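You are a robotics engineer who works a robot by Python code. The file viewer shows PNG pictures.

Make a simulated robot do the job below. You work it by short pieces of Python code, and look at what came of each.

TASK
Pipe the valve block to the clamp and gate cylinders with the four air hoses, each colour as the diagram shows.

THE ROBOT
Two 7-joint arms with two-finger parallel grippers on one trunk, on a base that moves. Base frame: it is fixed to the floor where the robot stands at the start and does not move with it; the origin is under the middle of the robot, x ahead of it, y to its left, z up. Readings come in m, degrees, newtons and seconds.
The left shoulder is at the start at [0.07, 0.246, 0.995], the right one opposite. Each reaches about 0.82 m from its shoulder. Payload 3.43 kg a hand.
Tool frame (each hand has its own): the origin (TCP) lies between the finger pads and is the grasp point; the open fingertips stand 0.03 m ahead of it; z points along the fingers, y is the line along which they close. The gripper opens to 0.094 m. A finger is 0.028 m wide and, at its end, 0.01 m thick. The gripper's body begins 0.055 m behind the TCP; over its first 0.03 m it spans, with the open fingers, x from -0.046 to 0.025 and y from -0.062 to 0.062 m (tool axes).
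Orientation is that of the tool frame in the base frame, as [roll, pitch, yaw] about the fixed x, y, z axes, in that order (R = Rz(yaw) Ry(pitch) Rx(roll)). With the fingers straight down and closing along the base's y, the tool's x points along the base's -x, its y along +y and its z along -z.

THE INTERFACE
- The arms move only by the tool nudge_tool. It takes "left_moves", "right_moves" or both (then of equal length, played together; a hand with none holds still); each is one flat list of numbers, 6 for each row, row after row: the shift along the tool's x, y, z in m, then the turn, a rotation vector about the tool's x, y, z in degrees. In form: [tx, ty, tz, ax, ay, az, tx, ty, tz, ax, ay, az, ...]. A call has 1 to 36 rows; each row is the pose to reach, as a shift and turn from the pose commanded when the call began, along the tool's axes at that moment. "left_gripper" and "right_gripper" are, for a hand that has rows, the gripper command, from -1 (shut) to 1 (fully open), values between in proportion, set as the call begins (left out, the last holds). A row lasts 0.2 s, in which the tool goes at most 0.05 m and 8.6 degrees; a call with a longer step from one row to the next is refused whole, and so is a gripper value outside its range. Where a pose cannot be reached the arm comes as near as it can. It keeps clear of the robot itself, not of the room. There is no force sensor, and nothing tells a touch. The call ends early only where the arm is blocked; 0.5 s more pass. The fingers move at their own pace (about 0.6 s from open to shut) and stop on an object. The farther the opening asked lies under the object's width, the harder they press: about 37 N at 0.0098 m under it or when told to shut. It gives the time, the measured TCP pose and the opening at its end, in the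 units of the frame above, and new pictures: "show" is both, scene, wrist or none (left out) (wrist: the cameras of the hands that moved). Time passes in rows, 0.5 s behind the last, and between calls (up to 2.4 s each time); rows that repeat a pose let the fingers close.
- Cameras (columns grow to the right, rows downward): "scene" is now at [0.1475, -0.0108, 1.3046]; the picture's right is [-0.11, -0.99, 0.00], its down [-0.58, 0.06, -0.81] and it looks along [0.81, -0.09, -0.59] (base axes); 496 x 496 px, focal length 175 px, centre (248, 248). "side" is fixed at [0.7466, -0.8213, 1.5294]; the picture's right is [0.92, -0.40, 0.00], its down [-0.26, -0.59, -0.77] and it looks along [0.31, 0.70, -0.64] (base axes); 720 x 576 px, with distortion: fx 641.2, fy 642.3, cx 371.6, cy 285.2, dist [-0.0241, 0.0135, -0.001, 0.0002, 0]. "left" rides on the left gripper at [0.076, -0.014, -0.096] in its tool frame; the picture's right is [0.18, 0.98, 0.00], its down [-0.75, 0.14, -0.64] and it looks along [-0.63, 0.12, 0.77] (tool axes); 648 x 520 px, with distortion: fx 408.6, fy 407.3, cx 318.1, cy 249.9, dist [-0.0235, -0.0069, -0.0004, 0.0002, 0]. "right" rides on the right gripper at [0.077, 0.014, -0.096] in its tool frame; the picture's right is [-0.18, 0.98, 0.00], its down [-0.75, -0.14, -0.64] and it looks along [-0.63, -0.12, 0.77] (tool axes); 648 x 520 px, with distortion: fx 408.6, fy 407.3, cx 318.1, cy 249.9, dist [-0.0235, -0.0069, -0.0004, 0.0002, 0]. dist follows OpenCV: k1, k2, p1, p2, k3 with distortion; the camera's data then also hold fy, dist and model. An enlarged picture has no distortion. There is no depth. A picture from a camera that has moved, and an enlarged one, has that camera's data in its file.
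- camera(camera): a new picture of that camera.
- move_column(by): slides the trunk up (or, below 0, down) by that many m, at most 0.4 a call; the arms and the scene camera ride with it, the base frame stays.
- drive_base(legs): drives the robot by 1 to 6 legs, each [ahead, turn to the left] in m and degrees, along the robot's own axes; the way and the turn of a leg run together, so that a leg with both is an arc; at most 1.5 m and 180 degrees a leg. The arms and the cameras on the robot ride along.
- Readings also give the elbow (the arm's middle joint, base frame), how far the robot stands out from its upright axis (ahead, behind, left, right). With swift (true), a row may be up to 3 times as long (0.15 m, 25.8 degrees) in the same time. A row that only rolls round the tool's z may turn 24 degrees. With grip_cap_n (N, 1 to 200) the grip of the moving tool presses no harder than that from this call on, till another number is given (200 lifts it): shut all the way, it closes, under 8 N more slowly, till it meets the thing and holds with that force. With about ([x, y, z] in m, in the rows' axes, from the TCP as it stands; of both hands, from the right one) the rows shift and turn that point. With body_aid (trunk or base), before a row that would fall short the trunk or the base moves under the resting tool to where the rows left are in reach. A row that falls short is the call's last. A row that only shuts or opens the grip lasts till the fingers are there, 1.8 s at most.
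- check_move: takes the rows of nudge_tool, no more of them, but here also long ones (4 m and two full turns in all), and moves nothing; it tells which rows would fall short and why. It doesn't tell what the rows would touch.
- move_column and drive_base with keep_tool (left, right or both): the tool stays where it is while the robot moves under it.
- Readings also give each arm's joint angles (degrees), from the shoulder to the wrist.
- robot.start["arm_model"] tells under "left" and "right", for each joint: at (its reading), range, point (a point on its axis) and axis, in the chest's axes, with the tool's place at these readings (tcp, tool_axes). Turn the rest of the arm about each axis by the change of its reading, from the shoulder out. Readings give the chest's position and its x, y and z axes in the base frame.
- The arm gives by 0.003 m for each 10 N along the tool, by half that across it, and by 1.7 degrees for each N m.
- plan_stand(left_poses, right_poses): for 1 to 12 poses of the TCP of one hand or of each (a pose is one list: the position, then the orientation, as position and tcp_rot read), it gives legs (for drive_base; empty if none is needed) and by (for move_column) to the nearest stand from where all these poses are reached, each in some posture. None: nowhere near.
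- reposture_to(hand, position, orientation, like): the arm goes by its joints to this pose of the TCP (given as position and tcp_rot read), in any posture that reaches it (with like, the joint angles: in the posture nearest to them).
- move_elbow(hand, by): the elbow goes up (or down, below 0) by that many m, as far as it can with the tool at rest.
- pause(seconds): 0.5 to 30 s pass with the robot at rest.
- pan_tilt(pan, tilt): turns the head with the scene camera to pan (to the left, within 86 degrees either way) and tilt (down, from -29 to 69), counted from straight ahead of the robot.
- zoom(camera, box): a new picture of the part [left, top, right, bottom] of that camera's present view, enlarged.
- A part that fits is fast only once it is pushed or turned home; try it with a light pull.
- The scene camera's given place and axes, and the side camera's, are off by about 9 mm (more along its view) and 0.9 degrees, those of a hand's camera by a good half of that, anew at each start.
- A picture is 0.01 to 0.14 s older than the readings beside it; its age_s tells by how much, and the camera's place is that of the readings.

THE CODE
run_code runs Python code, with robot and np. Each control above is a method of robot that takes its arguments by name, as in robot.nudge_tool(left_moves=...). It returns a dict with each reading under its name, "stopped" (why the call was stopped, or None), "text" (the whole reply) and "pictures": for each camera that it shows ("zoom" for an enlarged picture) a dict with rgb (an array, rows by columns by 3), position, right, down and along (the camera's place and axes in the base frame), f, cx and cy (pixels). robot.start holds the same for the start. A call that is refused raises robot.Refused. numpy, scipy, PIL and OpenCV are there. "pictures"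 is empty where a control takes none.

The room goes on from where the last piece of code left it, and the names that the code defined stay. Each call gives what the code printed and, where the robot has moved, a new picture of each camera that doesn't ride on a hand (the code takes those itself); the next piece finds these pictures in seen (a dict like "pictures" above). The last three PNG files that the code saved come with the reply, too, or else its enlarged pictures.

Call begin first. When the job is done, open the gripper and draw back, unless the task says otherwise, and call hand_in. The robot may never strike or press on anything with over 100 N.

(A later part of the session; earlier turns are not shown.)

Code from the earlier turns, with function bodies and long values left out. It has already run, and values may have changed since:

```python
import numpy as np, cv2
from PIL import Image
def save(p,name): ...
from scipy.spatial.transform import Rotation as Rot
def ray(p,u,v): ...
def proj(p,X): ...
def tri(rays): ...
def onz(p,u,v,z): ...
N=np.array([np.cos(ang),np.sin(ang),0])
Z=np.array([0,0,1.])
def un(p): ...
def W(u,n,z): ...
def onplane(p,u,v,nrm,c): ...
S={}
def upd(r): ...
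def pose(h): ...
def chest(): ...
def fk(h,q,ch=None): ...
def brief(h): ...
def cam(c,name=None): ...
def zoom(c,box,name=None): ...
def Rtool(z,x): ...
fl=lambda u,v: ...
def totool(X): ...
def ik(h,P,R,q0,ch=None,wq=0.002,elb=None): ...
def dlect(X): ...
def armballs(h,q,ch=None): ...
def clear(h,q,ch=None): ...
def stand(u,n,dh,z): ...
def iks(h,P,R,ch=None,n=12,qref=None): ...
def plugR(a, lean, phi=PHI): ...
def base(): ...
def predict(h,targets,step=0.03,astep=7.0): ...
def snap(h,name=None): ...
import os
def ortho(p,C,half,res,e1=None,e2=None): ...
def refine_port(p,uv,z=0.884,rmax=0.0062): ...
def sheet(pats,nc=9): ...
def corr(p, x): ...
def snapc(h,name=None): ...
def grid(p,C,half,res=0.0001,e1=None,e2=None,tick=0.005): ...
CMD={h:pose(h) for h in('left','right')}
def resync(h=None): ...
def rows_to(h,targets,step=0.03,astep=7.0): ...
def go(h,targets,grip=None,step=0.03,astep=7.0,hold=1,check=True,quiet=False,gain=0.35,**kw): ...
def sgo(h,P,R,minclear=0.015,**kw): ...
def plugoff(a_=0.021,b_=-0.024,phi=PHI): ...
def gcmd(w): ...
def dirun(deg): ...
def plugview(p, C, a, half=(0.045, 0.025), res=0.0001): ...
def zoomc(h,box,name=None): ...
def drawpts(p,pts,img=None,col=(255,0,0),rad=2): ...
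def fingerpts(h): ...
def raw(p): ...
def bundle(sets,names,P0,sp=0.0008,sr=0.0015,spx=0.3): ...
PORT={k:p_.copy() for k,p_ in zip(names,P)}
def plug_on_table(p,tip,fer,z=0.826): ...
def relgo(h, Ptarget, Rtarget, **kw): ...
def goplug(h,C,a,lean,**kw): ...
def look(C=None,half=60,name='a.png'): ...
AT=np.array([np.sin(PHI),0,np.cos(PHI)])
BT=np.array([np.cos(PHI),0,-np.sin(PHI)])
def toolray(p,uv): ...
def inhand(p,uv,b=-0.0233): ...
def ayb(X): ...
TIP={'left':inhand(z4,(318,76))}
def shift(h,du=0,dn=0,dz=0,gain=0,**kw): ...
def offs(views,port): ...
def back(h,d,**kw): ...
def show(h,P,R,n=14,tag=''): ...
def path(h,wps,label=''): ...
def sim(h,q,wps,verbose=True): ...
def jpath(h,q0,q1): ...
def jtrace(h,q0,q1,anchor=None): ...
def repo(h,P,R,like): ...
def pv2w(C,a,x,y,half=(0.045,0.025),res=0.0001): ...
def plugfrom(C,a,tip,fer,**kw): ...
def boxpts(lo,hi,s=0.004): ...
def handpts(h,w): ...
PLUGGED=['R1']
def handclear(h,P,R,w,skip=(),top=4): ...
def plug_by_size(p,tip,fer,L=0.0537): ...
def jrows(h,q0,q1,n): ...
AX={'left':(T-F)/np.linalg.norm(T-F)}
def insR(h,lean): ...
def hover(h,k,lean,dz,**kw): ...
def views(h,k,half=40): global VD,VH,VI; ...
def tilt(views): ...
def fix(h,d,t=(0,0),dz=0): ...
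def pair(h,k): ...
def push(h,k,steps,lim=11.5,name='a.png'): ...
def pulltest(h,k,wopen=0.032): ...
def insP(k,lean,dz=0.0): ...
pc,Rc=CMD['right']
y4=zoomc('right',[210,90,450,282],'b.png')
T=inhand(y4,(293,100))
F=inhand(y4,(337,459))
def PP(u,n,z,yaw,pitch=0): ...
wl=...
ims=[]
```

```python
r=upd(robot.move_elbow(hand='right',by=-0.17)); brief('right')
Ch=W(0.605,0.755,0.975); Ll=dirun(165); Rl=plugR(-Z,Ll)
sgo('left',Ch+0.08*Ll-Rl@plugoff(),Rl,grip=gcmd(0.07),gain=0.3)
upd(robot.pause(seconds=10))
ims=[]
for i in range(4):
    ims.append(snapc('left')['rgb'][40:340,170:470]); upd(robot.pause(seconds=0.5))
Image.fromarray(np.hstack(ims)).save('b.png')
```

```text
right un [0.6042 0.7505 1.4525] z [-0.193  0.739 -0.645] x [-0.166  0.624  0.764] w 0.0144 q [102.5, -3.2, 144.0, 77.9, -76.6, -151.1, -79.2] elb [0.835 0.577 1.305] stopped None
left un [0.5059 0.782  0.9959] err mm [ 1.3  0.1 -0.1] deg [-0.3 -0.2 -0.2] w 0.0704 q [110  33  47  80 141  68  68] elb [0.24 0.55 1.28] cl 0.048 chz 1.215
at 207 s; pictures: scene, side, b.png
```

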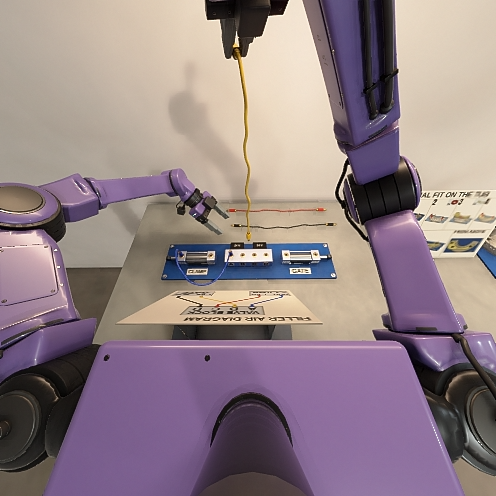

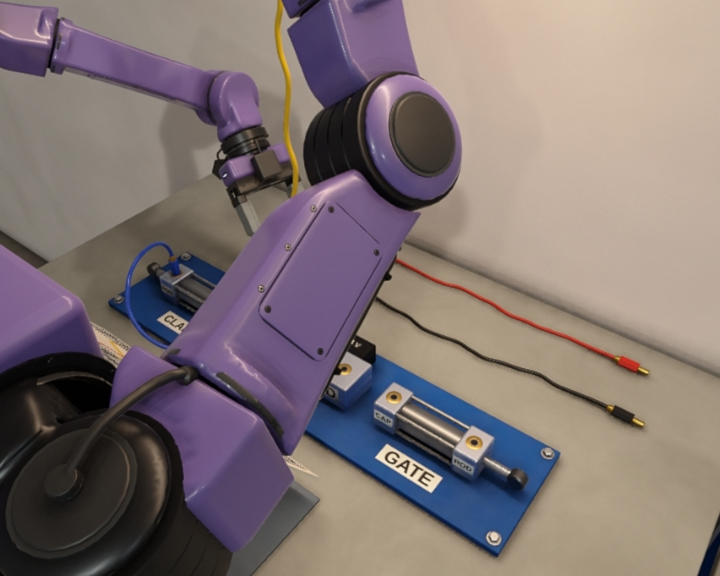

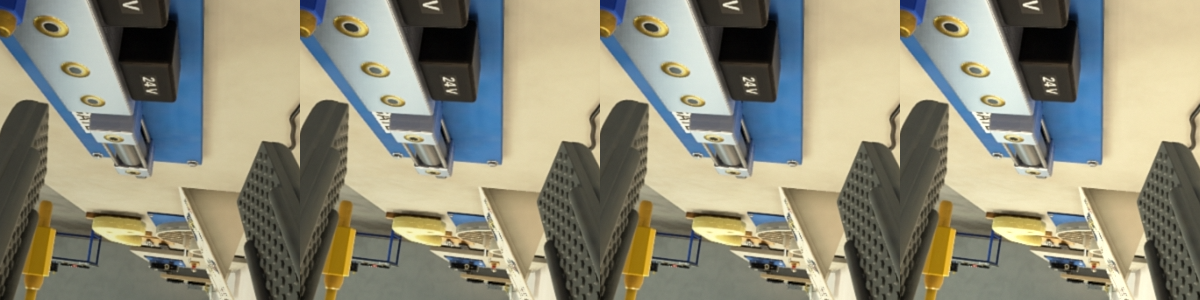

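```python
Hh=look(W(0.60,0.74,0.95),25,'a.png')
Lh=snapc('left','b.png')
```

```text
at 207 s; pictures: a.png, b.png
```

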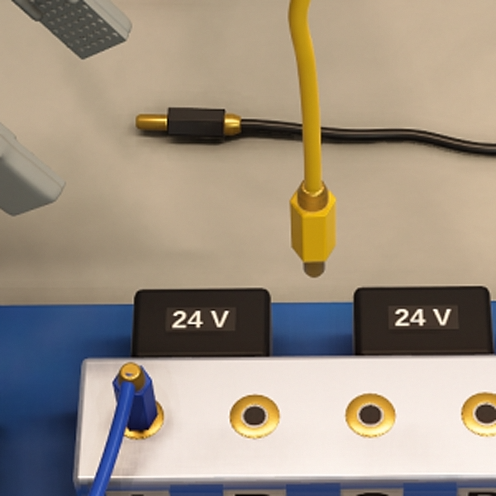

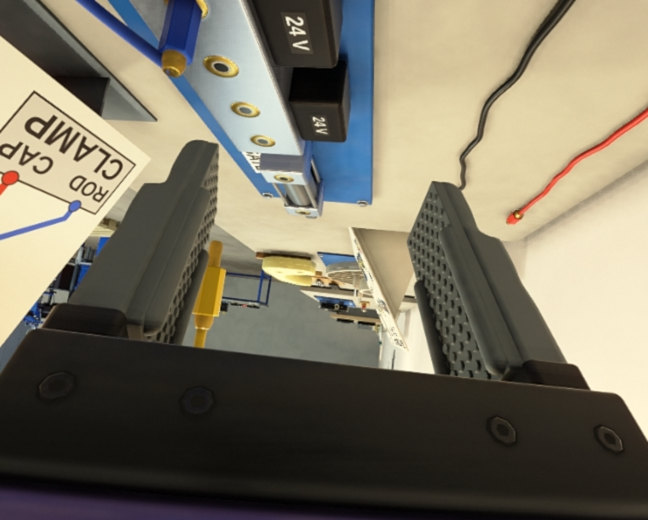

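```python
def pin(p,X,uv):
    # turn the camera slightly so that the known point X falls on pixel uv
    o,d=ray(p,*uv); t=(X-o)/np.linalg.norm(X-o); Rr=Rot.from_rotvec(np.cross(d,t)).as_matrix(); q=dict(p)
    for k in('right','down','along'): q[k]=Rr@np.array(p[k])
    return q
Hp=pin(Hh,PORT['B'],(254.5,415))
T,r1=tri([ray(Hp,314.5,273),ray(Lh,216,241)]); F,r2=tri([ray(Hp,313,189),ray(Lh,202,328)])
print(un(T),r1,un(F),r2,np.linalg.norm(T-F),un((T-F)/np.linalg.norm(T-F)))
ah=(T-F)/np.linalg.norm(T-F); Ch=T-ah*0.0305
OFFA=plugoff(0.0215,-0.016)+np.array([0,-0.0015,0])
Rl=plugR(ah,Ll); relgo('left',Ch+0.04*(Rl@BT)-Rl@OFFA,Rl,step=0.02,gain=0.15)
Hh=look(W(0.60,0.74,0.95),25,'a.png')
Lh=zoomc('left',[200,110,460,318],'b.png')
```

```text
[0.6165 0.7011 0.9744] [0.0009 0.0009] [0.6165 0.7013 1.0255] [0.0014 0.0014] 0.05102721407057901 [-0.0001 -0.0055 -1.    ]
left un [0.5621 0.7166 1.0265] err mm [ 0.3 -0.6 -0. ] deg [ 0.1 -0.1 -0.2] w 0.0704 q [118  35  48  99 142  55  83] elb [0.23 0.53 1.32] cl 0.056 chz 1.215
at 209 s; pictures: scene, side, a.png, b.png
```

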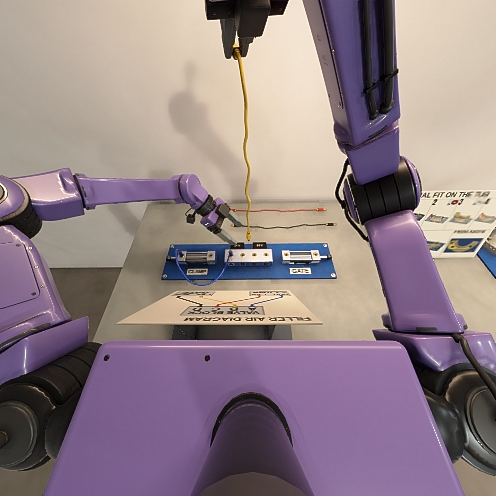

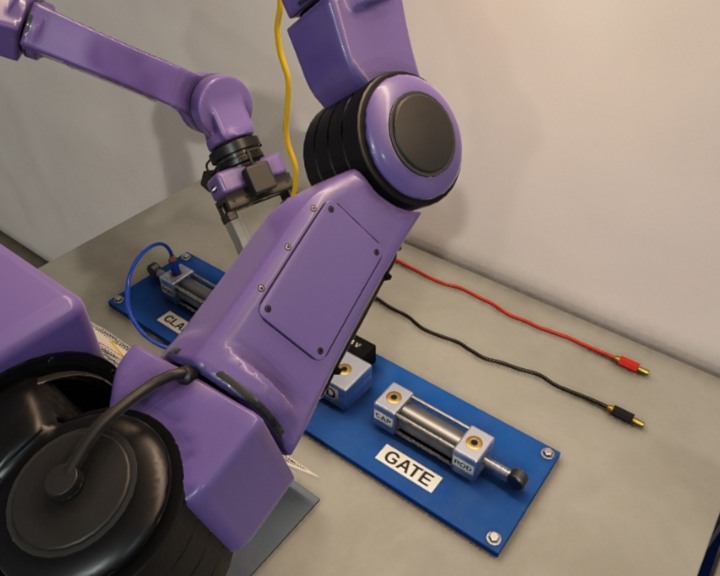

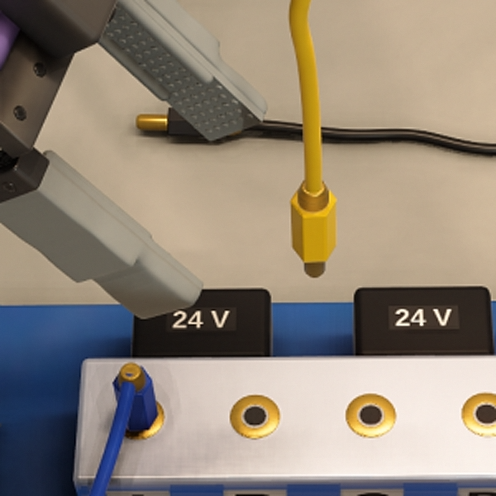

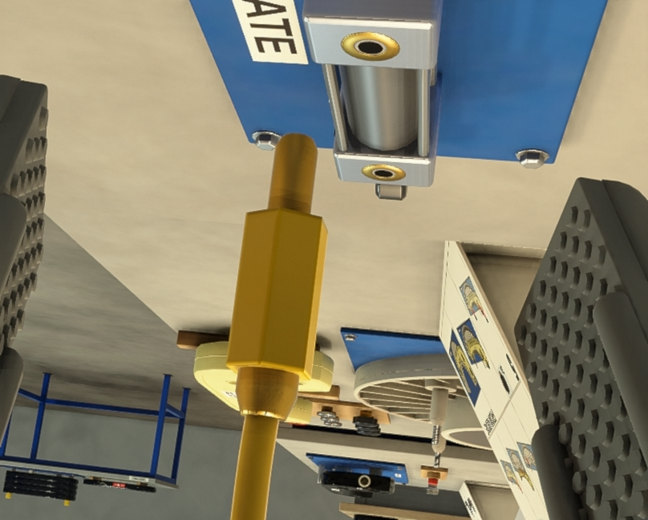

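```python
Hp=pin(Hh,PORT['B'],(254.5,415))
T,r1=tri([ray(Hp,314.5,273),ray(Lh,297,134)]); F,r2=tri([ray(Hp,313,189),ray(Lh,262,417)])
print(un(T),r1,un(F),r2,np.linalg.norm(T-F),un((T-F)/np.linalg.norm(T-F)))
pm,Rm=pose('left'); Tt=Rm.T@(T-pm); print(ayb(Tt)); plug_by_size(Lh,(297,134),(262,417),0.0533)
b_=ayb(Tt)[2]; Tt=inhand(Lh,(297,134),b_); Ft=inhand(Lh,(262,417),b_); print(ayb(Tt),ayb(Ft))
want=0.0522*AT+np.array([0,-0.0017,0])-0.016*BT
pc,Rc=CMD['left']; dl=Rc@(Tt-want); print(un(dl))
sgo('left',pc+dl,Rc,step=0.01,gain=0,grip=gcmd(0.04))
Lh=zoomc('left',[220,100,440,276],'b.png'); Hh=look(W(0.60,0.72,0.98),21,'a.png')
```

```text
[0.6165 0.7012 0.9747] [0.0012 0.0012] [0.6165 0.7012 1.0264] [0.0018 0.0018] 0.051693883979211916 [ 0.0018  0.0006 -1.    ]
[ 0.0519 -0.0005 -0.0565]
tip ayb [ 0.0529  0.0009 -0.0605] fer [-0.0004  0.0012 -0.0605]
[ 0.0512  0.0005 -0.0565] [-0.0008  0.0008 -0.0565]
[ 0.0397 -0.0083  0.001 ]
left un [0.6005 0.7073 1.0261] err mm [-1.  -1.4 -1.4] deg [ 0.  -0.  -0.2] w 0.0404 q [116  30  50  99 142  51  89] elb [0.25 0.55 1.31] cl 0.054 chz 1.214
at 210 s; pictures: scene, side, b.png, a.png
```

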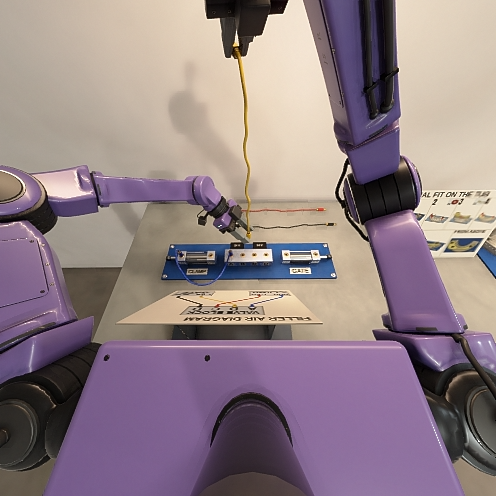

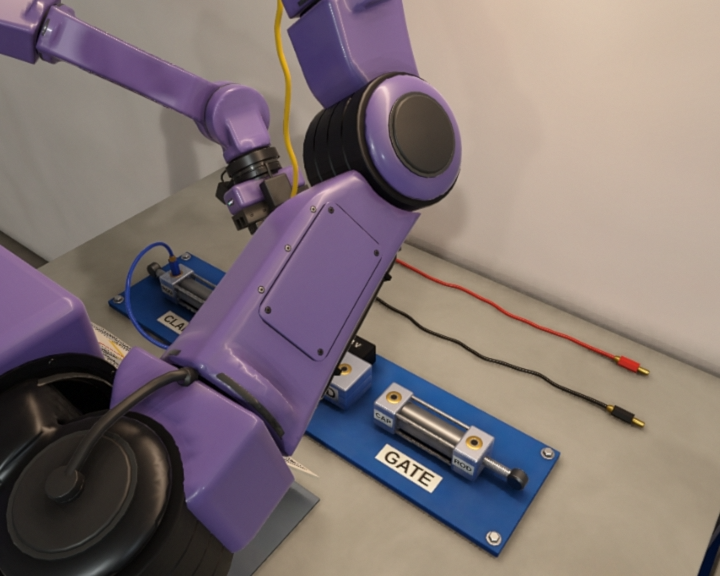

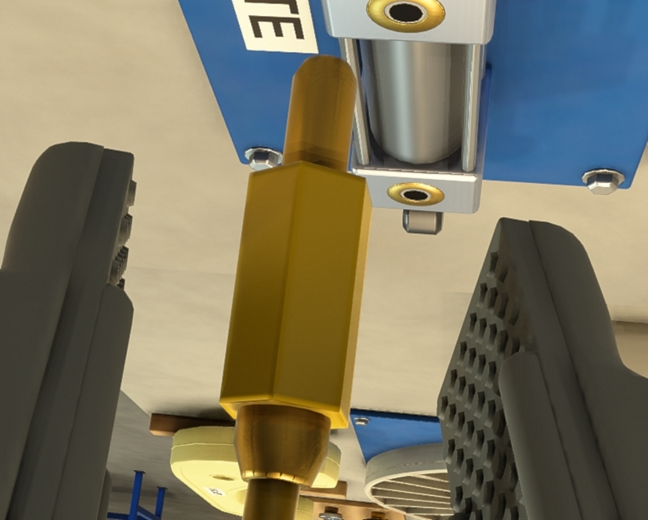

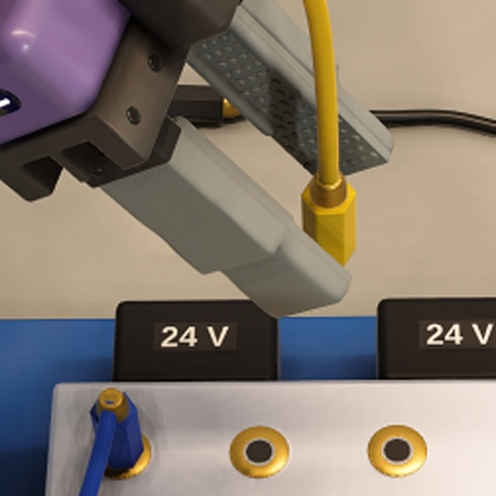

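```python
shift('left',grip=gcmd(0.022),hold=2)
shift('left',grip=-1,hold=4)
Lg=zoomc('left',[220,90,440,266],'b.png'); Hh=look(W(0.60,0.72,0.98),21,'a.png')
shift('right',0.03,-0.02,-0.06,gain=0.3,step=0.02)
r=upd(robot.move_elbow(hand='right',by=0.1)); brief('right')
```

```text
left un [0.6003 0.7082 1.0262] err mm [-1.3 -0.5 -1.3] deg [ 0.  -0.  -0.2] w 0.0224 q [116  31  50  99 142  52  89] elb [0.25 0.55 1.31] cl 0.054 chz 1.214
left un [0.6002 0.7084 1.026 ] err mm [-1.3 -0.3 -1.5] deg [ 0.  -0.1 -0.2] w 0.0139 q [116  31  50  99 142  52  89] elb [0.25 0.55 1.31] cl 0.054 chz 1.214
right un [0.636  0.7308 1.3906] err mm [ 0.8  0.7 -2.6] deg [ 0.  -0.2 -0.2] w 0.0144 q [ 102   15  130   97  -68 -138  -76] elb [0.92 0.58 1.29] cl 0.089 chz 1.214
right un [0.6363 0.731  1.391 ] z [-0.2    0.739 -0.643] x [-0.166  0.621  0.766] w 0.0144 q [130.4, 27.3, 96.7, 97.2, -62.5, -99.6, -90.1] elb [0.975 0.505 1.393] stopped None
at 216 s; pictures: scene, side, b.png, a.png
```

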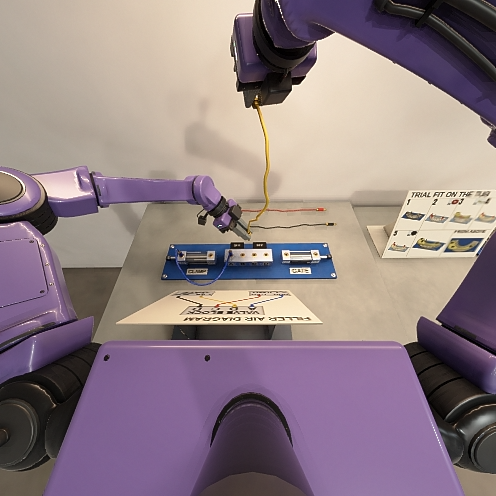

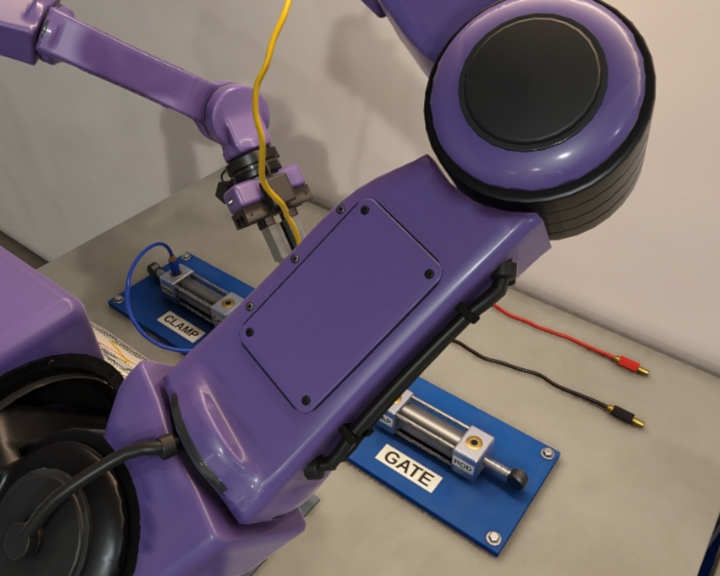

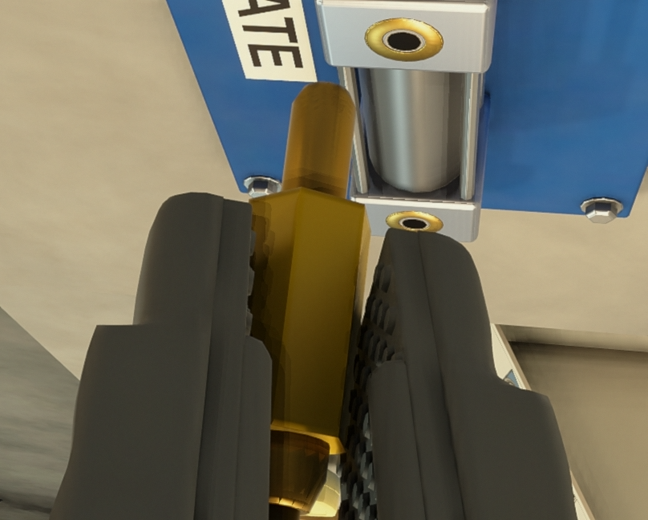

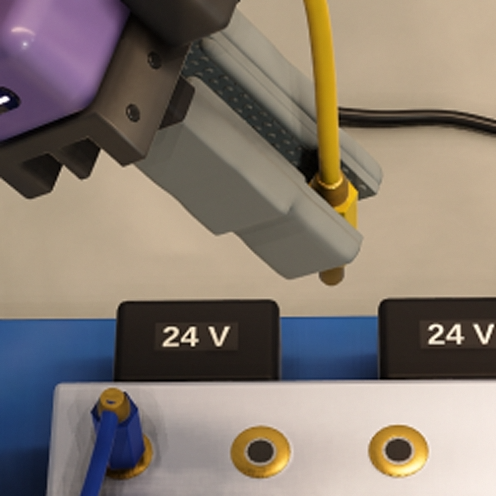

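```python
T=inhand(Lg,(326,83),-0.016); F=inhand(Lg,(277,512),-0.016); print(ayb(T),ayb(F))
TIP['left']=T; AX['left']=(T-F)/np.linalg.norm(T-F)
def tipP(h,u,n,z,lean):
    R=insR(h,dirun(lean)); return (W(u,n,z)-R@TIP[h],R)
wr=[PP(0.72,0.68,1.26,80,30),PP(0.78,0.65,1.17,60,65),tipP('right',0.80,0.64,1.03,50)]
sim('right',S['right_joint angles'],wr+[tipP('right',0.77,0.698,0.90,50),tipP('right',0.77,0.698,0.85,50)])
sgo('left',*tipP('left',0.595,0.64,0.99,135),gain=0.3,step=0.015)
for w in wr: sgo('right',*w,gain=0.3,step=0.02)
look(W(0.66,0.68,0.95),55,'a.png');
```

```text
[ 0.0518 -0.0024 -0.016 ] [-0.0012 -0.0017 -0.016 ]
  cl 0.098 err 0.0000 [ 138.   34.   81.  105.  -28. -116.  -64.] elb [1.01 0.48 1.4 ]
  cl 0.098 err 0.0000 [ 130.   46.   69.  103.   -7. -117.  -57.] elb [1.06 0.48 1.35]
  cl 0.098 err 0.0000 [ 112.   55.   64.  100.   -5. -108.  -68.] elb [1.09 0.48 1.27]
  cl 0.095 err 0.0000 [ 94.  39.  65.  79. -13. -97. -84.] elb [1.03 0.55 1.22]
  cl 0.092 err 0.0000 [ 88.  37.  64.  75. -16. -93. -89.] elb [1.02 0.55 1.19]
left un [0.5824 0.6515 1.0419] err mm [-2.5 -1.   0. ] deg [ 0.1  0.  -0.2] w 0.0139 q [116  31  54 100 134  75  62] elb [0.25 0.55 1.32] cl 0.054 chz 1.214
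right un [0.7175 0.6742 1.2911] err mm [-1.5  0.3 -0.2] deg [-0.1 -0.2  0. ] w 0.0144 q [ 139   34   80  104  -28 -115  -64] elb [1.01 0.48 1.4 ] cl 0.098 chz 1.214
right un [0.7856 0.6616 1.1991] err mm [-0.8  0.4 -0.1] deg [0.1 0.2 0.2] w 0.0144 q [ 130   46   69  102   -8 -117  -58] elb [1.06 0.48 1.35] cl 0.098 chz 1.214
right un [0.8139 0.6585 1.0829] err mm [-0.3  0.   0.8] deg [0.4 0.2 0.1] w 0.0144 q [ 112   54   65   99   -5 -107  -69] elb [1.09 0.48 1.28] cl 0.100 chz 1.216
at 223 s; pictures: scene, side, a.png
```

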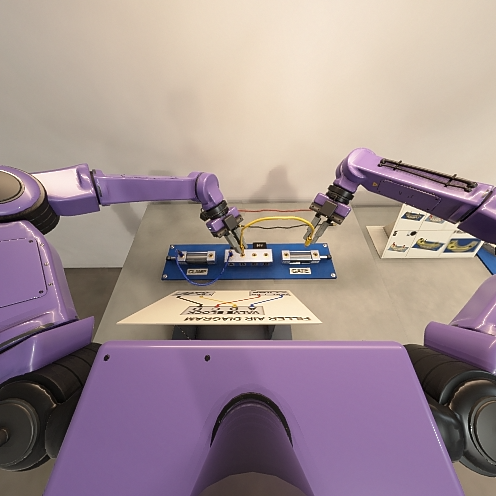

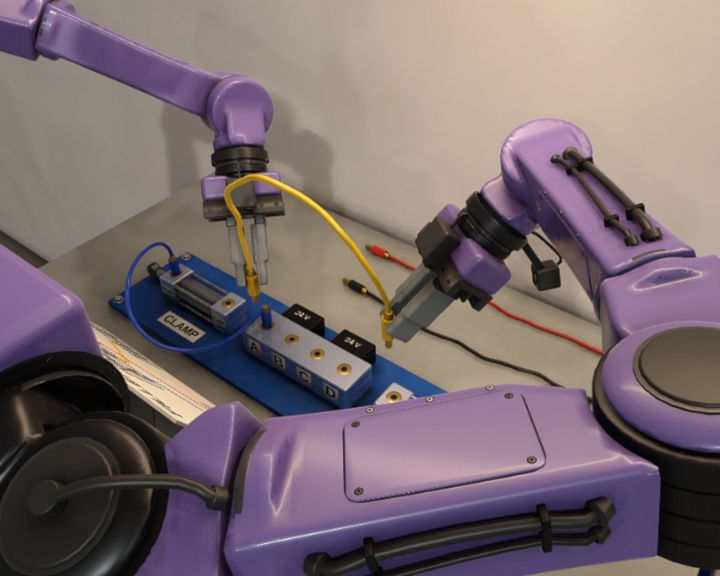

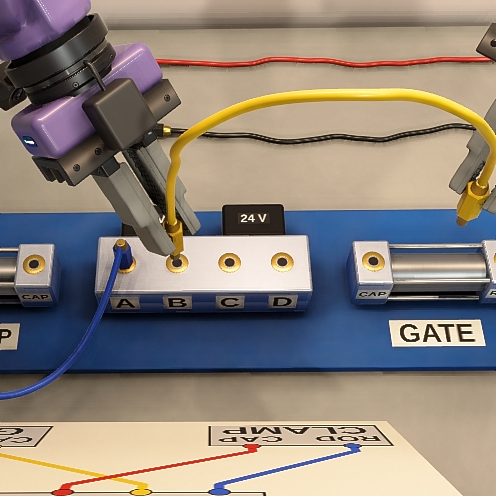

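```python
R=insR('left',dirun(125)); print(handclear('left',PORT['B']-0.0165*Z-R@TIP['left'],R,0.028))
hover('left','B',dirun(125),0.06,gain=0.3,step=0.02)
hover('right','K2',dirun(40),0.06,gain=0.3,step=0.02)
hover('left','B',dirun(125),0.008,gain=0,step=0.015)
views('left','B')
```

```text
[(0.0001, 'fing', 'plugA'), (0.0029, 'fing', 'block'), (0.0112, 'fing', 'coil1'), (0.0244, 'fing', 'coil2')]
left un [0.5843 0.7088 0.9852] err mm [ 1.  -2.4 -1.5] deg [ 0.  -0.   0.1] w 0.0139 q [104  19  53  76 129  88  41] elb [0.31 0.58 1.27] cl 0.043 chz 1.216
right un [0.7857 0.7135 0.9861] err mm [-1.8 -0.1 -0.7] deg [-0.   0.1  0. ] w 0.0144 q [ 99  45  63  86 -13 -91 -77] elb [1.06 0.53 1.24] cl 0.100 chz 1.216
left un [0.5817 0.7106 0.9346] err mm [-1.6 -0.6 -0.1] deg [ 0.  -0.   0.1] w 0.0139 q [ 98  17  52  72 128  85  39] elb [0.32 0.58 1.24] cl 0.033 chz 1.216
at 228 s; pictures: scene, side, a.png, c.png, b.png
```

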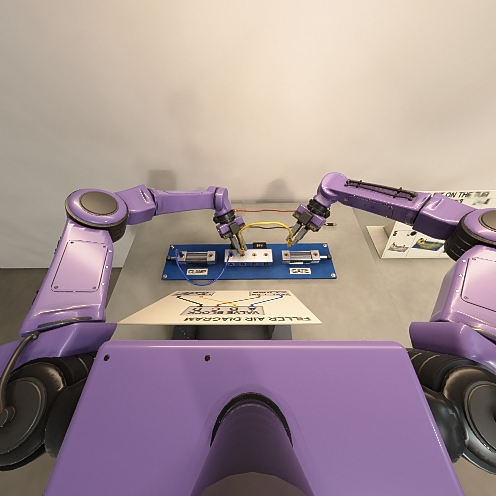

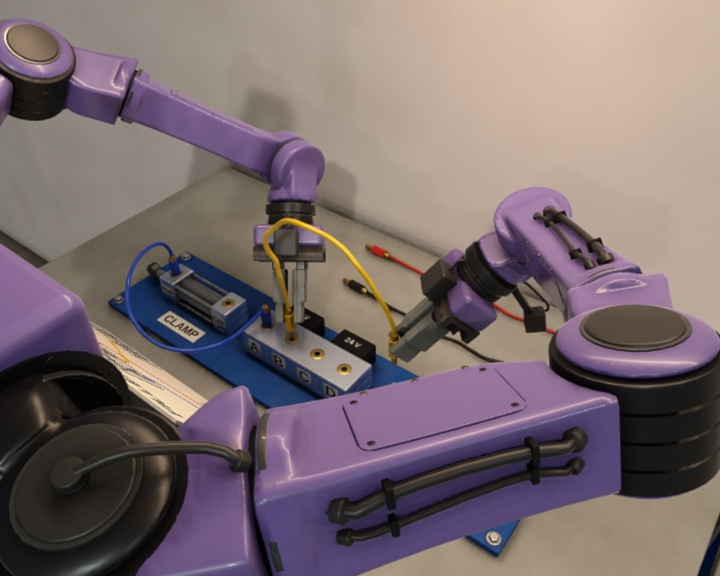

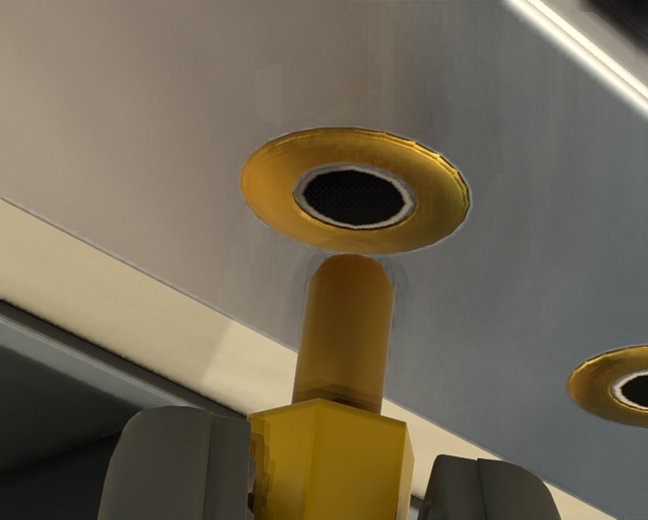

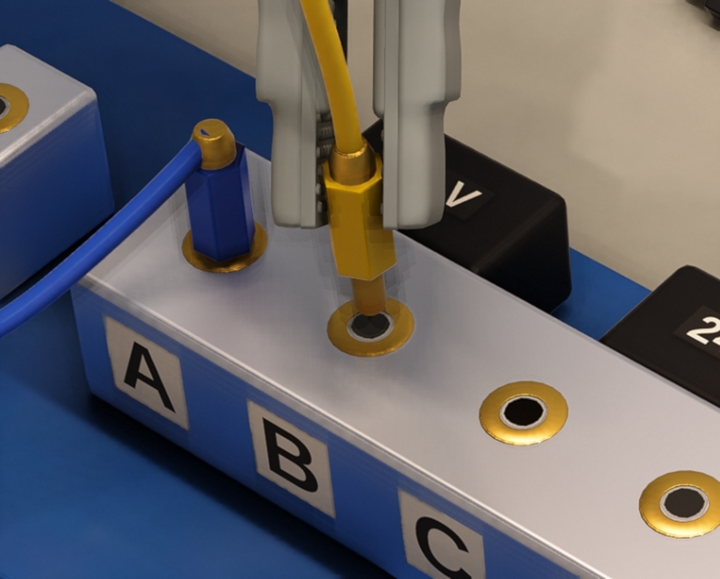

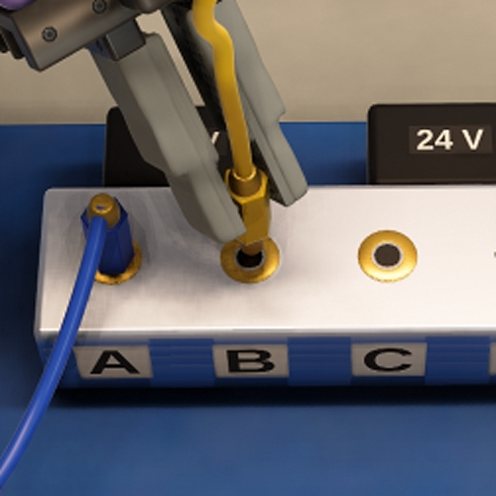

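```python
t=tilt([(VI,(338,402),(350,292)),(VD,(351,150),(370,305)),(VH,(243,178),(254,247))])
d=offs([(VI,(350,290),(354,197),3),(VD,(370,305),(371,326),1.5),(VH,(254,247),(250,259),1.0)],PORT['B'])
def yaw(h,deg,**kw):
    pc,Rc=CMD[h]; tip=pc+Rc@TIP[h]; Rn=Rot.from_rotvec(Z*np.radians(deg)).as_matrix()@Rc
    return sgo(h,tip-Rn@TIP[h],Rn,gain=0,**kw)
yaw('left',-10)
fix('left',d,(0,0),-0.003)
views('left','B')
```

```text
normal [ 0.736  0.677 -0.004]
 normal [-0.681 -0.732 -0.007]
 normal [-0.987 -0.149 -0.054]
 tip direction du,dn per unit down (deg) [ 3.6 -3.5]
 normal [-0.74 -0.68] off mm 0.59
 normal [0.69 0.73] off mm -0.32
 normal [1.   0.06] off mm -1.56
 du,dn mm [-1.64  0.96]
left un [0.5837 0.7131 0.9342] err mm [-2.1  0.8 -0.5] deg [ 0. -0.  0.] w 0.0139 q [ 97  11  51  65 124  94  27] elb [0.34 0.59 1.23] cl 0.031 chz 1.216
left un [0.5832 0.7133 0.9314] err mm [-1.  -0.  -0.3] deg [ 0. -0.  0.] w 0.0139 q [ 97  11  51  65 124  95  27] elb [0.34 0.59 1.23] cl 0.031 chz 1.216
at 230 s; pictures: scene, side, a.png, c.png, b.png
```

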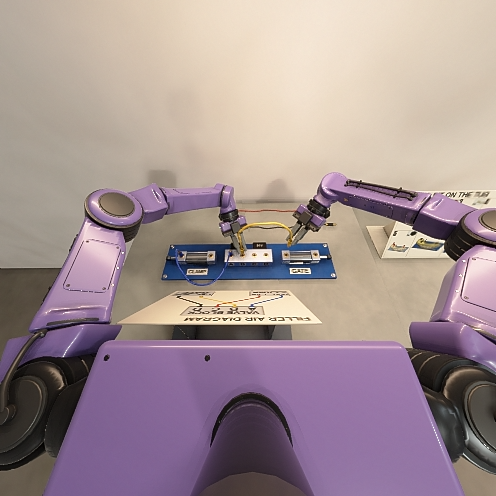

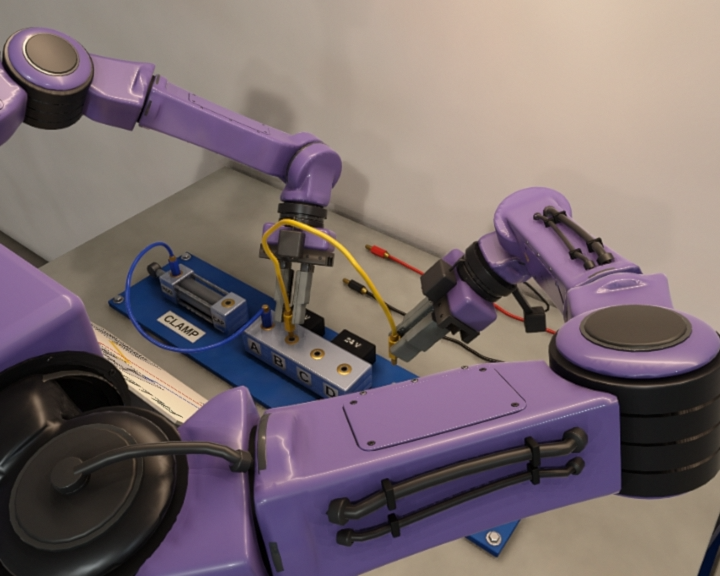

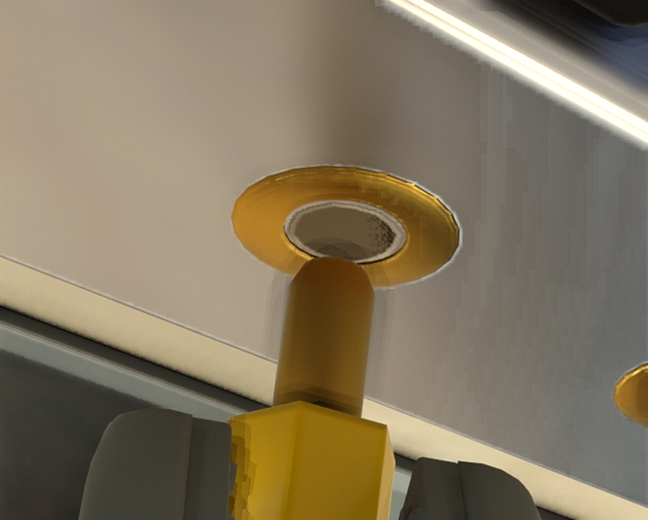

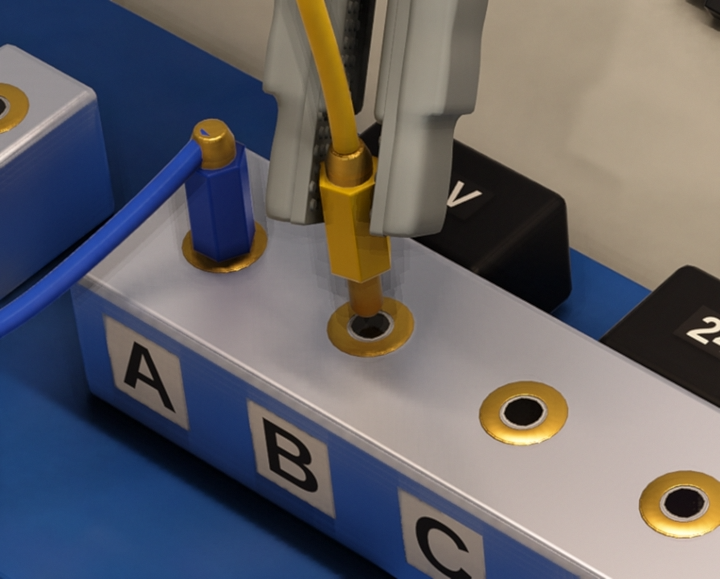

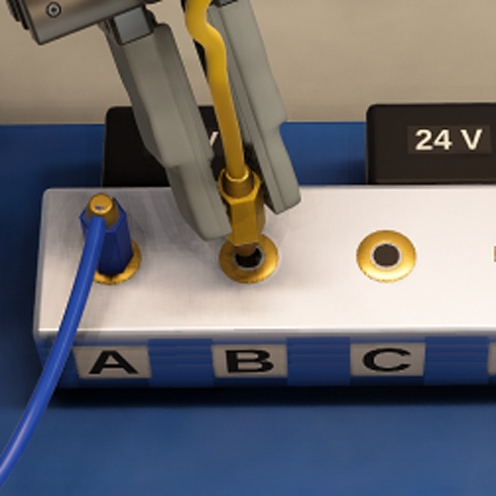

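```python
def other(h,X,half=50,name='b.png'):
    p=snapc(h); q=proj(p,X)[0]; print(q); x0=np.clip(q[0]-half*1.25,0,648-2.5*half); y0=np.clip(q[1]-half,0,520-2*half)
    return zoomc(h,[x0,y0,x0+2.5*half,y0+2*half],name)
snapc('right','a.png'); VO=other('right',PORT['B']+0.025*Z,55)
```

```text
[192.1908 189.5966]
at 230 s; pictures: a.png, b.png
```

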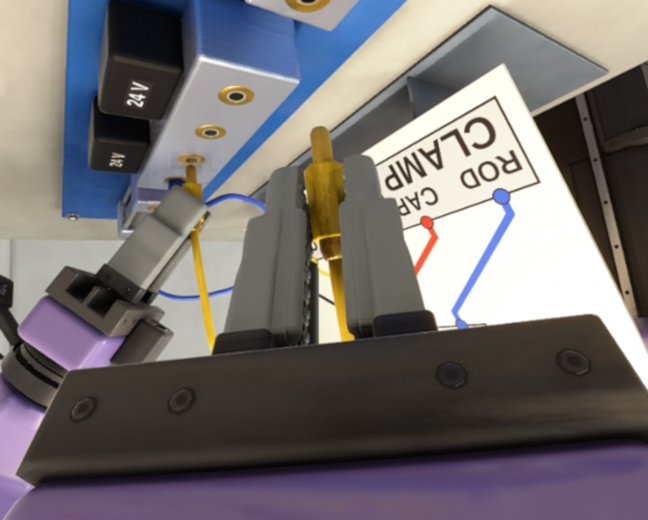

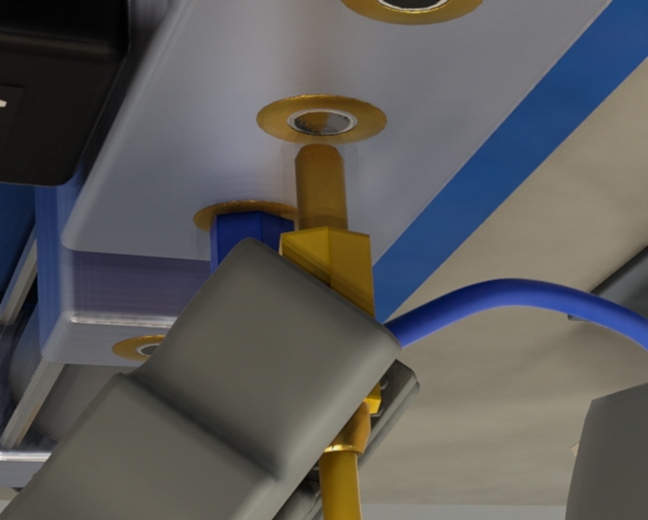

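```python
t=tilt([(VI,(319,405),(331,295)),(VD,(347,152),(367,305)),(VO,(338,450),(319.5,165))])
d=offs([(VI,(331,292),(345.5,232),3),(VD,(367,305),(371,326),1.5),(VH,(246,250),(248,259),0.7),(VO,(319.5,162),(322,122),2.5)],PORT['B'])
fix('left',d,t,-0.002)
VO=other('right',PORT['B']+0.025*Z,55)
p=snapc('left'); q=proj(p,p['tcp'][0]+p['tcp'][1]@TIP['left'])[0]; VI=zoomc('left',[q[0]-80,q[1]-64,q[0]+80,q[1]+64],'a.png')
```

```text
normal [ 0.844  0.536 -0.004]
 normal [-0.676 -0.737 -0.013]
 normal [ 0.285 -0.958 -0.002]
 tip direction du,dn per unit down (deg) [0.  0.3]
 normal [-0.85 -0.53] off mm -0.69
 normal [0.69 0.73] off mm 0.39
 normal [1.   0.06] off mm 0.51
 normal [-0.28  0.96] off mm -0.79
 du,dn mm [ 1.09 -0.48]
left un [0.5847 0.7127 0.9291] err mm [-0.6 -0.4 -0.5] deg [ 0.3 -0.  -0. ] w 0.0139 q [ 96  11  51  64 124  94  27] elb [0.34 0.6  1.23] cl 0.030 chz 1.216
[192.1074 189.6131]
at 230 s; pictures: scene, side, b.png, a.png
```

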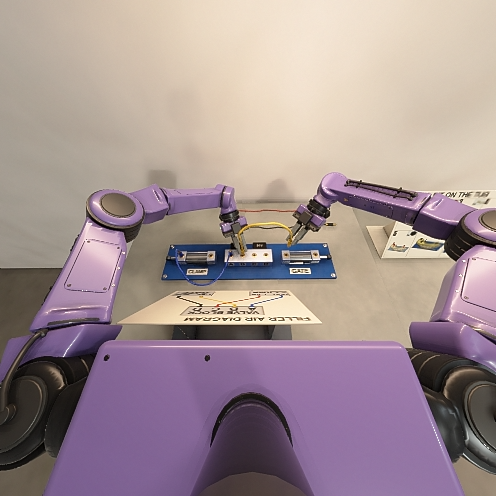

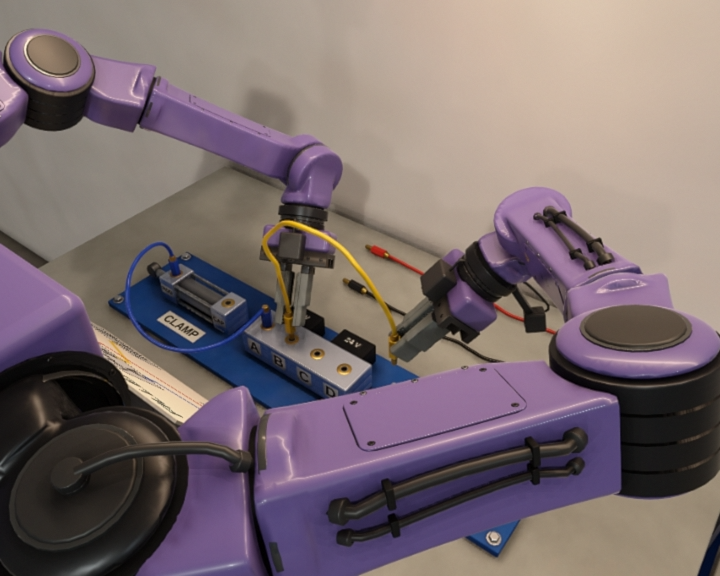

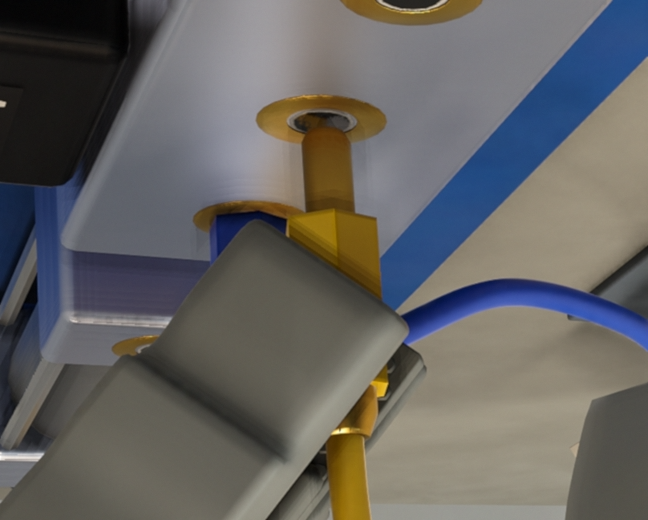

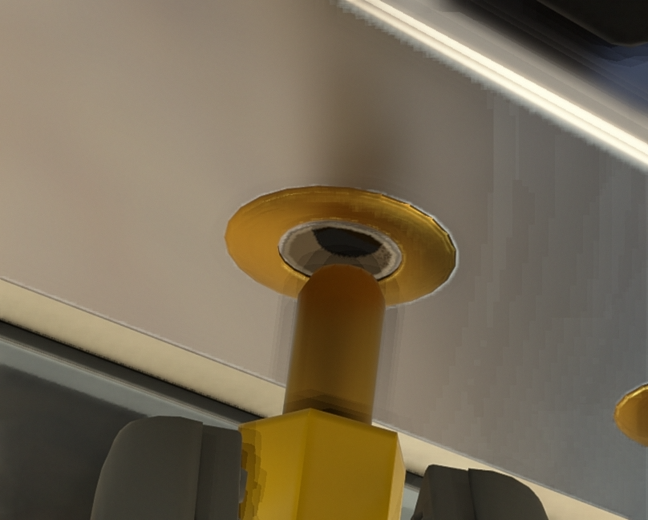

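```python
shift('left',-0.0004,0.0001,0)
push('left','B',[0.007,0.008,0.005,0.003,0.003])
```

```text
left un [0.5838 0.712  0.9296] err mm [-1.2 -1.3 -0. ] deg [ 0.3 -0.1  0. ] w 0.0139 q [ 96  11  51  64 124  94  27] elb [0.34 0.6  1.23] cl 0.030 chz 1.216
left un [0.5835 0.7136 0.9219] err mm [-1.4  0.4 -0.7] deg [-0.1 -0.2  0.2] w 0.0139 q [ 95  10  51  63 124  95  26] elb [0.35 0.59 1.22] cl 0.028 chz 1.216
left un [0.5835 0.7146 0.9174] err mm [-1.4  1.4  2.8] deg [-0.2 -0.2  0.1] w 0.0138 q [ 94  10  51  62 124  95  26] elb [0.35 0.59 1.22] cl 0.028 chz 1.217
left un [0.5837 0.7126 0.9127] err mm [-1.2 -0.7  3.1] deg [-0.3 -0.1 -0.2] w 0.0138 q [ 94  10  51  61 124  95  25] elb [0.35 0.59 1.22] cl 0.026 chz 1.217
left un [0.5829 0.7134 0.911 ] err mm [-2.   0.1  4.4] deg [-0.3 -0.1 -0.2] w 0.0138 q [ 94  10  51  61 124  95  25] elb [0.35 0.6  1.22] cl 0.026 chz 1.217
left un [0.5829 0.7134 0.911 ] err mm [-2.   0.1  7.4] deg [-0.4 -0.2 -0.1] w 0.0138 q [ 93  10  51  60 124  95  25] elb [0.35 0.59 1.22] cl 0.026 chz 1.217
at 235 s; pictures: scene, side, a.png
```

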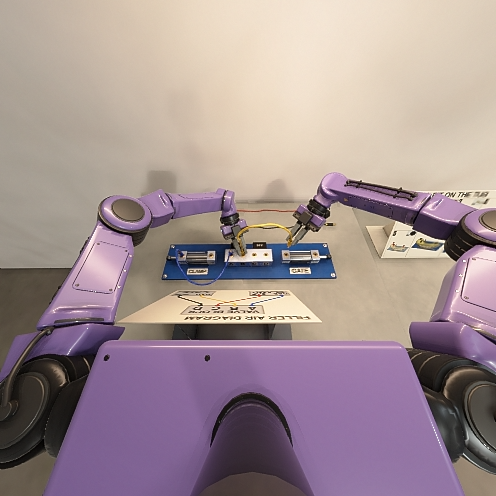

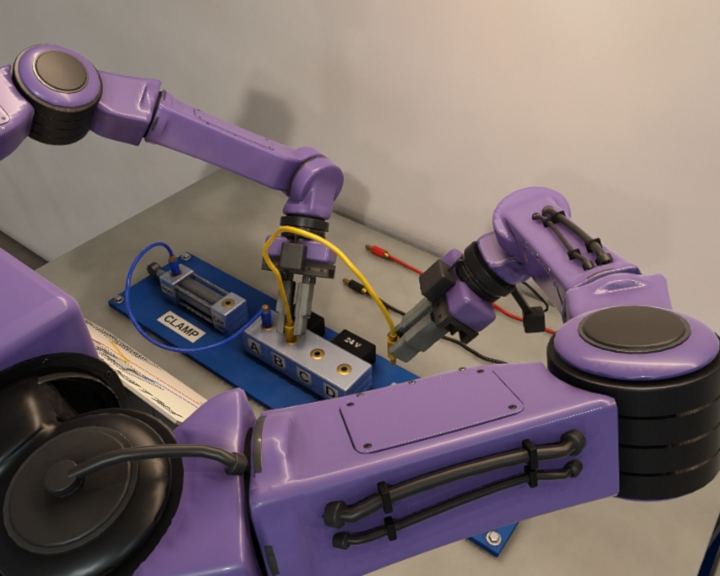

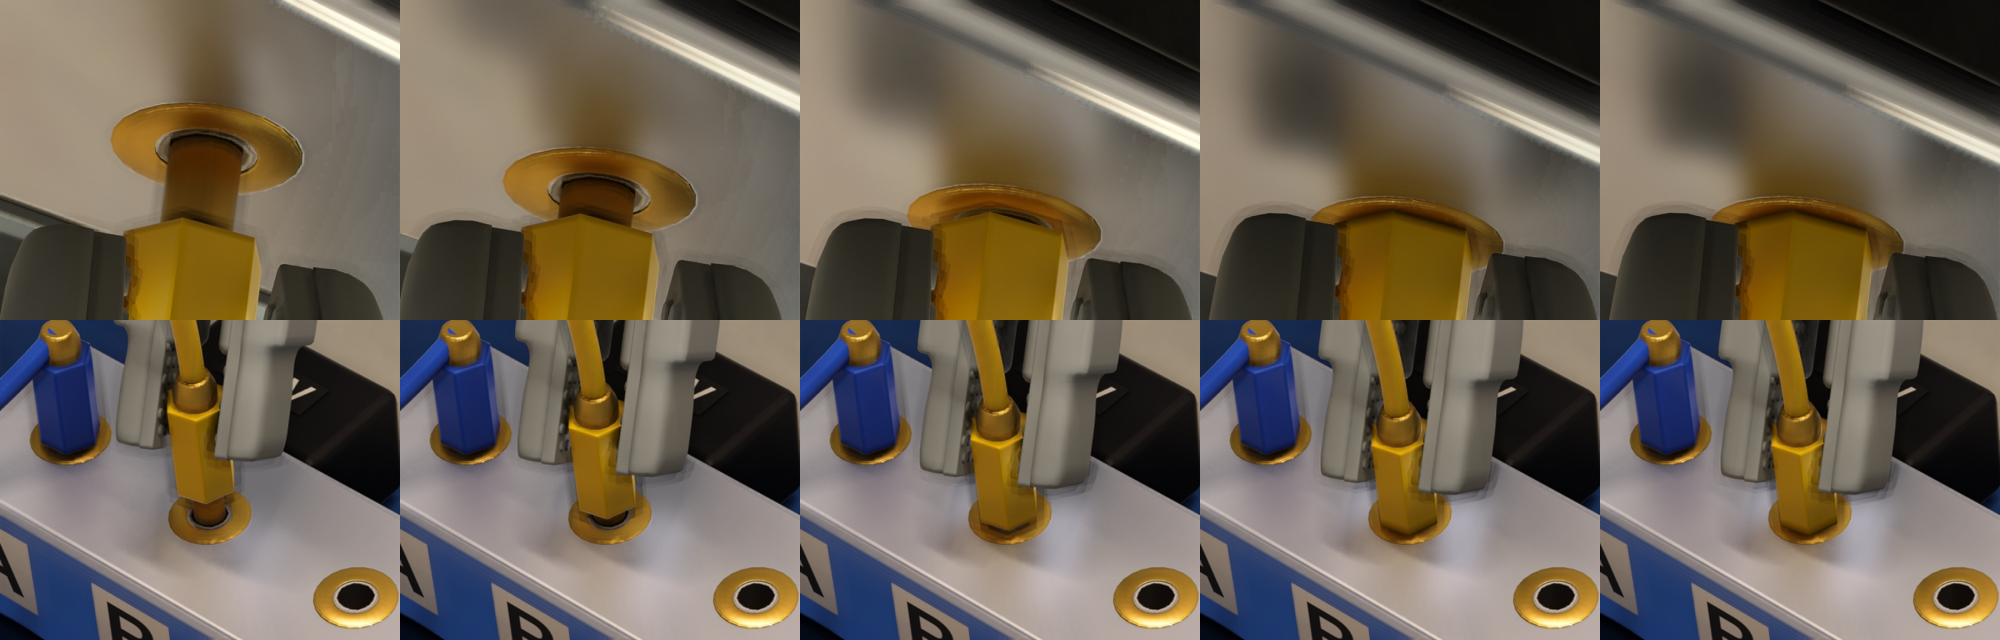

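```python
pulltest('left','B',0.027); PLUGGED.append('B'); import shutil; shutil.copy('a.png','pt.png')
back('left',0.05,step=0.015)
pc,Rc=CMD['left']; sgo('left',pc+0.02*N+0.01*Z,Rc,gain=0.3)
sgo('left',*tipP('left',0.62,0.79,0.94,150),grip=1,gain=0.3,step=0.02)
hover('right','K2',dirun(40),0.007,gain=0,step=0.015)
def mine(h,name='a.png'):
    p=snapc(h); q=proj(p,p['tcp'][0]+p['tcp'][1]@TIP[h])[0]; return zoomc(h,[q[0]-80,q[1]-64,q[0]+80,q[1]+64],name)
os.remove('a.png')
VI=mine('right','b.png'); VO=other('left',PORT['K2']+0.025*Z,55,'c.png')
```

```text
left un [0.5831 0.7133 0.9111] err mm [-1.8  0.   0.1] deg [-0.3 -0.  -0. ] w 0.0138 q [ 94  10  51  62 124  94  26] elb [0.35 0.59 1.22] cl 0.025 chz 1.216
left un [0.5831 0.7131 0.9111] err mm [-1.8 -0.1 -2.7] deg [-0.1  0.1 -0. ] w 0.0138 q [ 94  10  51  62 124  94  26] elb [0.35 0.59 1.22] cl 0.026 chz 1.217
left un [0.5831 0.713  0.9112] err mm [-1.8 -0.2 -0.4] deg [-0.1  0.1 -0. ] w 0.0138 q [ 94  10  51  62 124  94  26] elb [0.35 0.59 1.22] cl 0.027 chz 1.217
left un [0.5843 0.7143 0.9121] err mm [-0.7  1.1  0.5] deg [-0.1  0.1 -0. ] w 0.0271 q [ 94  10  51  61 124  94  26] elb [0.35 0.59 1.22] cl 0.026 chz 1.217
left un [0.5711 0.7434 0.9482] err mm [ 0.2  1.1 -1.6] deg [0. 0. 0.] w 0.0271 q [ 96   9  50  55 122 104  19] elb [0.36 0.59 1.23] cl 0.030 chz 1.217
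left un [0.5714 0.7639 0.9583] err mm [ 0.4  1.1 -0.9] deg [-0.   0.2 -0.2] w 0.0271 q [ 95   5  50  46 121 111  14] elb [0.37 0.59 1.22] cl 0.028 chz 1.217
left un [0.6059 0.8005 0.992 ] err mm [-1.1  1.   0.1] deg [-0.2  0.3  0.2] w 0.0941 q [ 99  14  56  58 136  82  57] elb [0.33 0.59 1.25] cl 0.036 chz 1.217
right un [0.7888 0.7135 0.9334] err mm [ 1.3 -0.1 -0.4] deg [-0.1  0.2  0.2] w 0.0144 q [ 93  43  63  83 -16 -87 -82] elb [1.05 0.53 1.21] cl 0.097 chz 1.213
[289.7002 178.2648]
at 243 s; pictures: scene, side, pt.png, b.png, c.png
```

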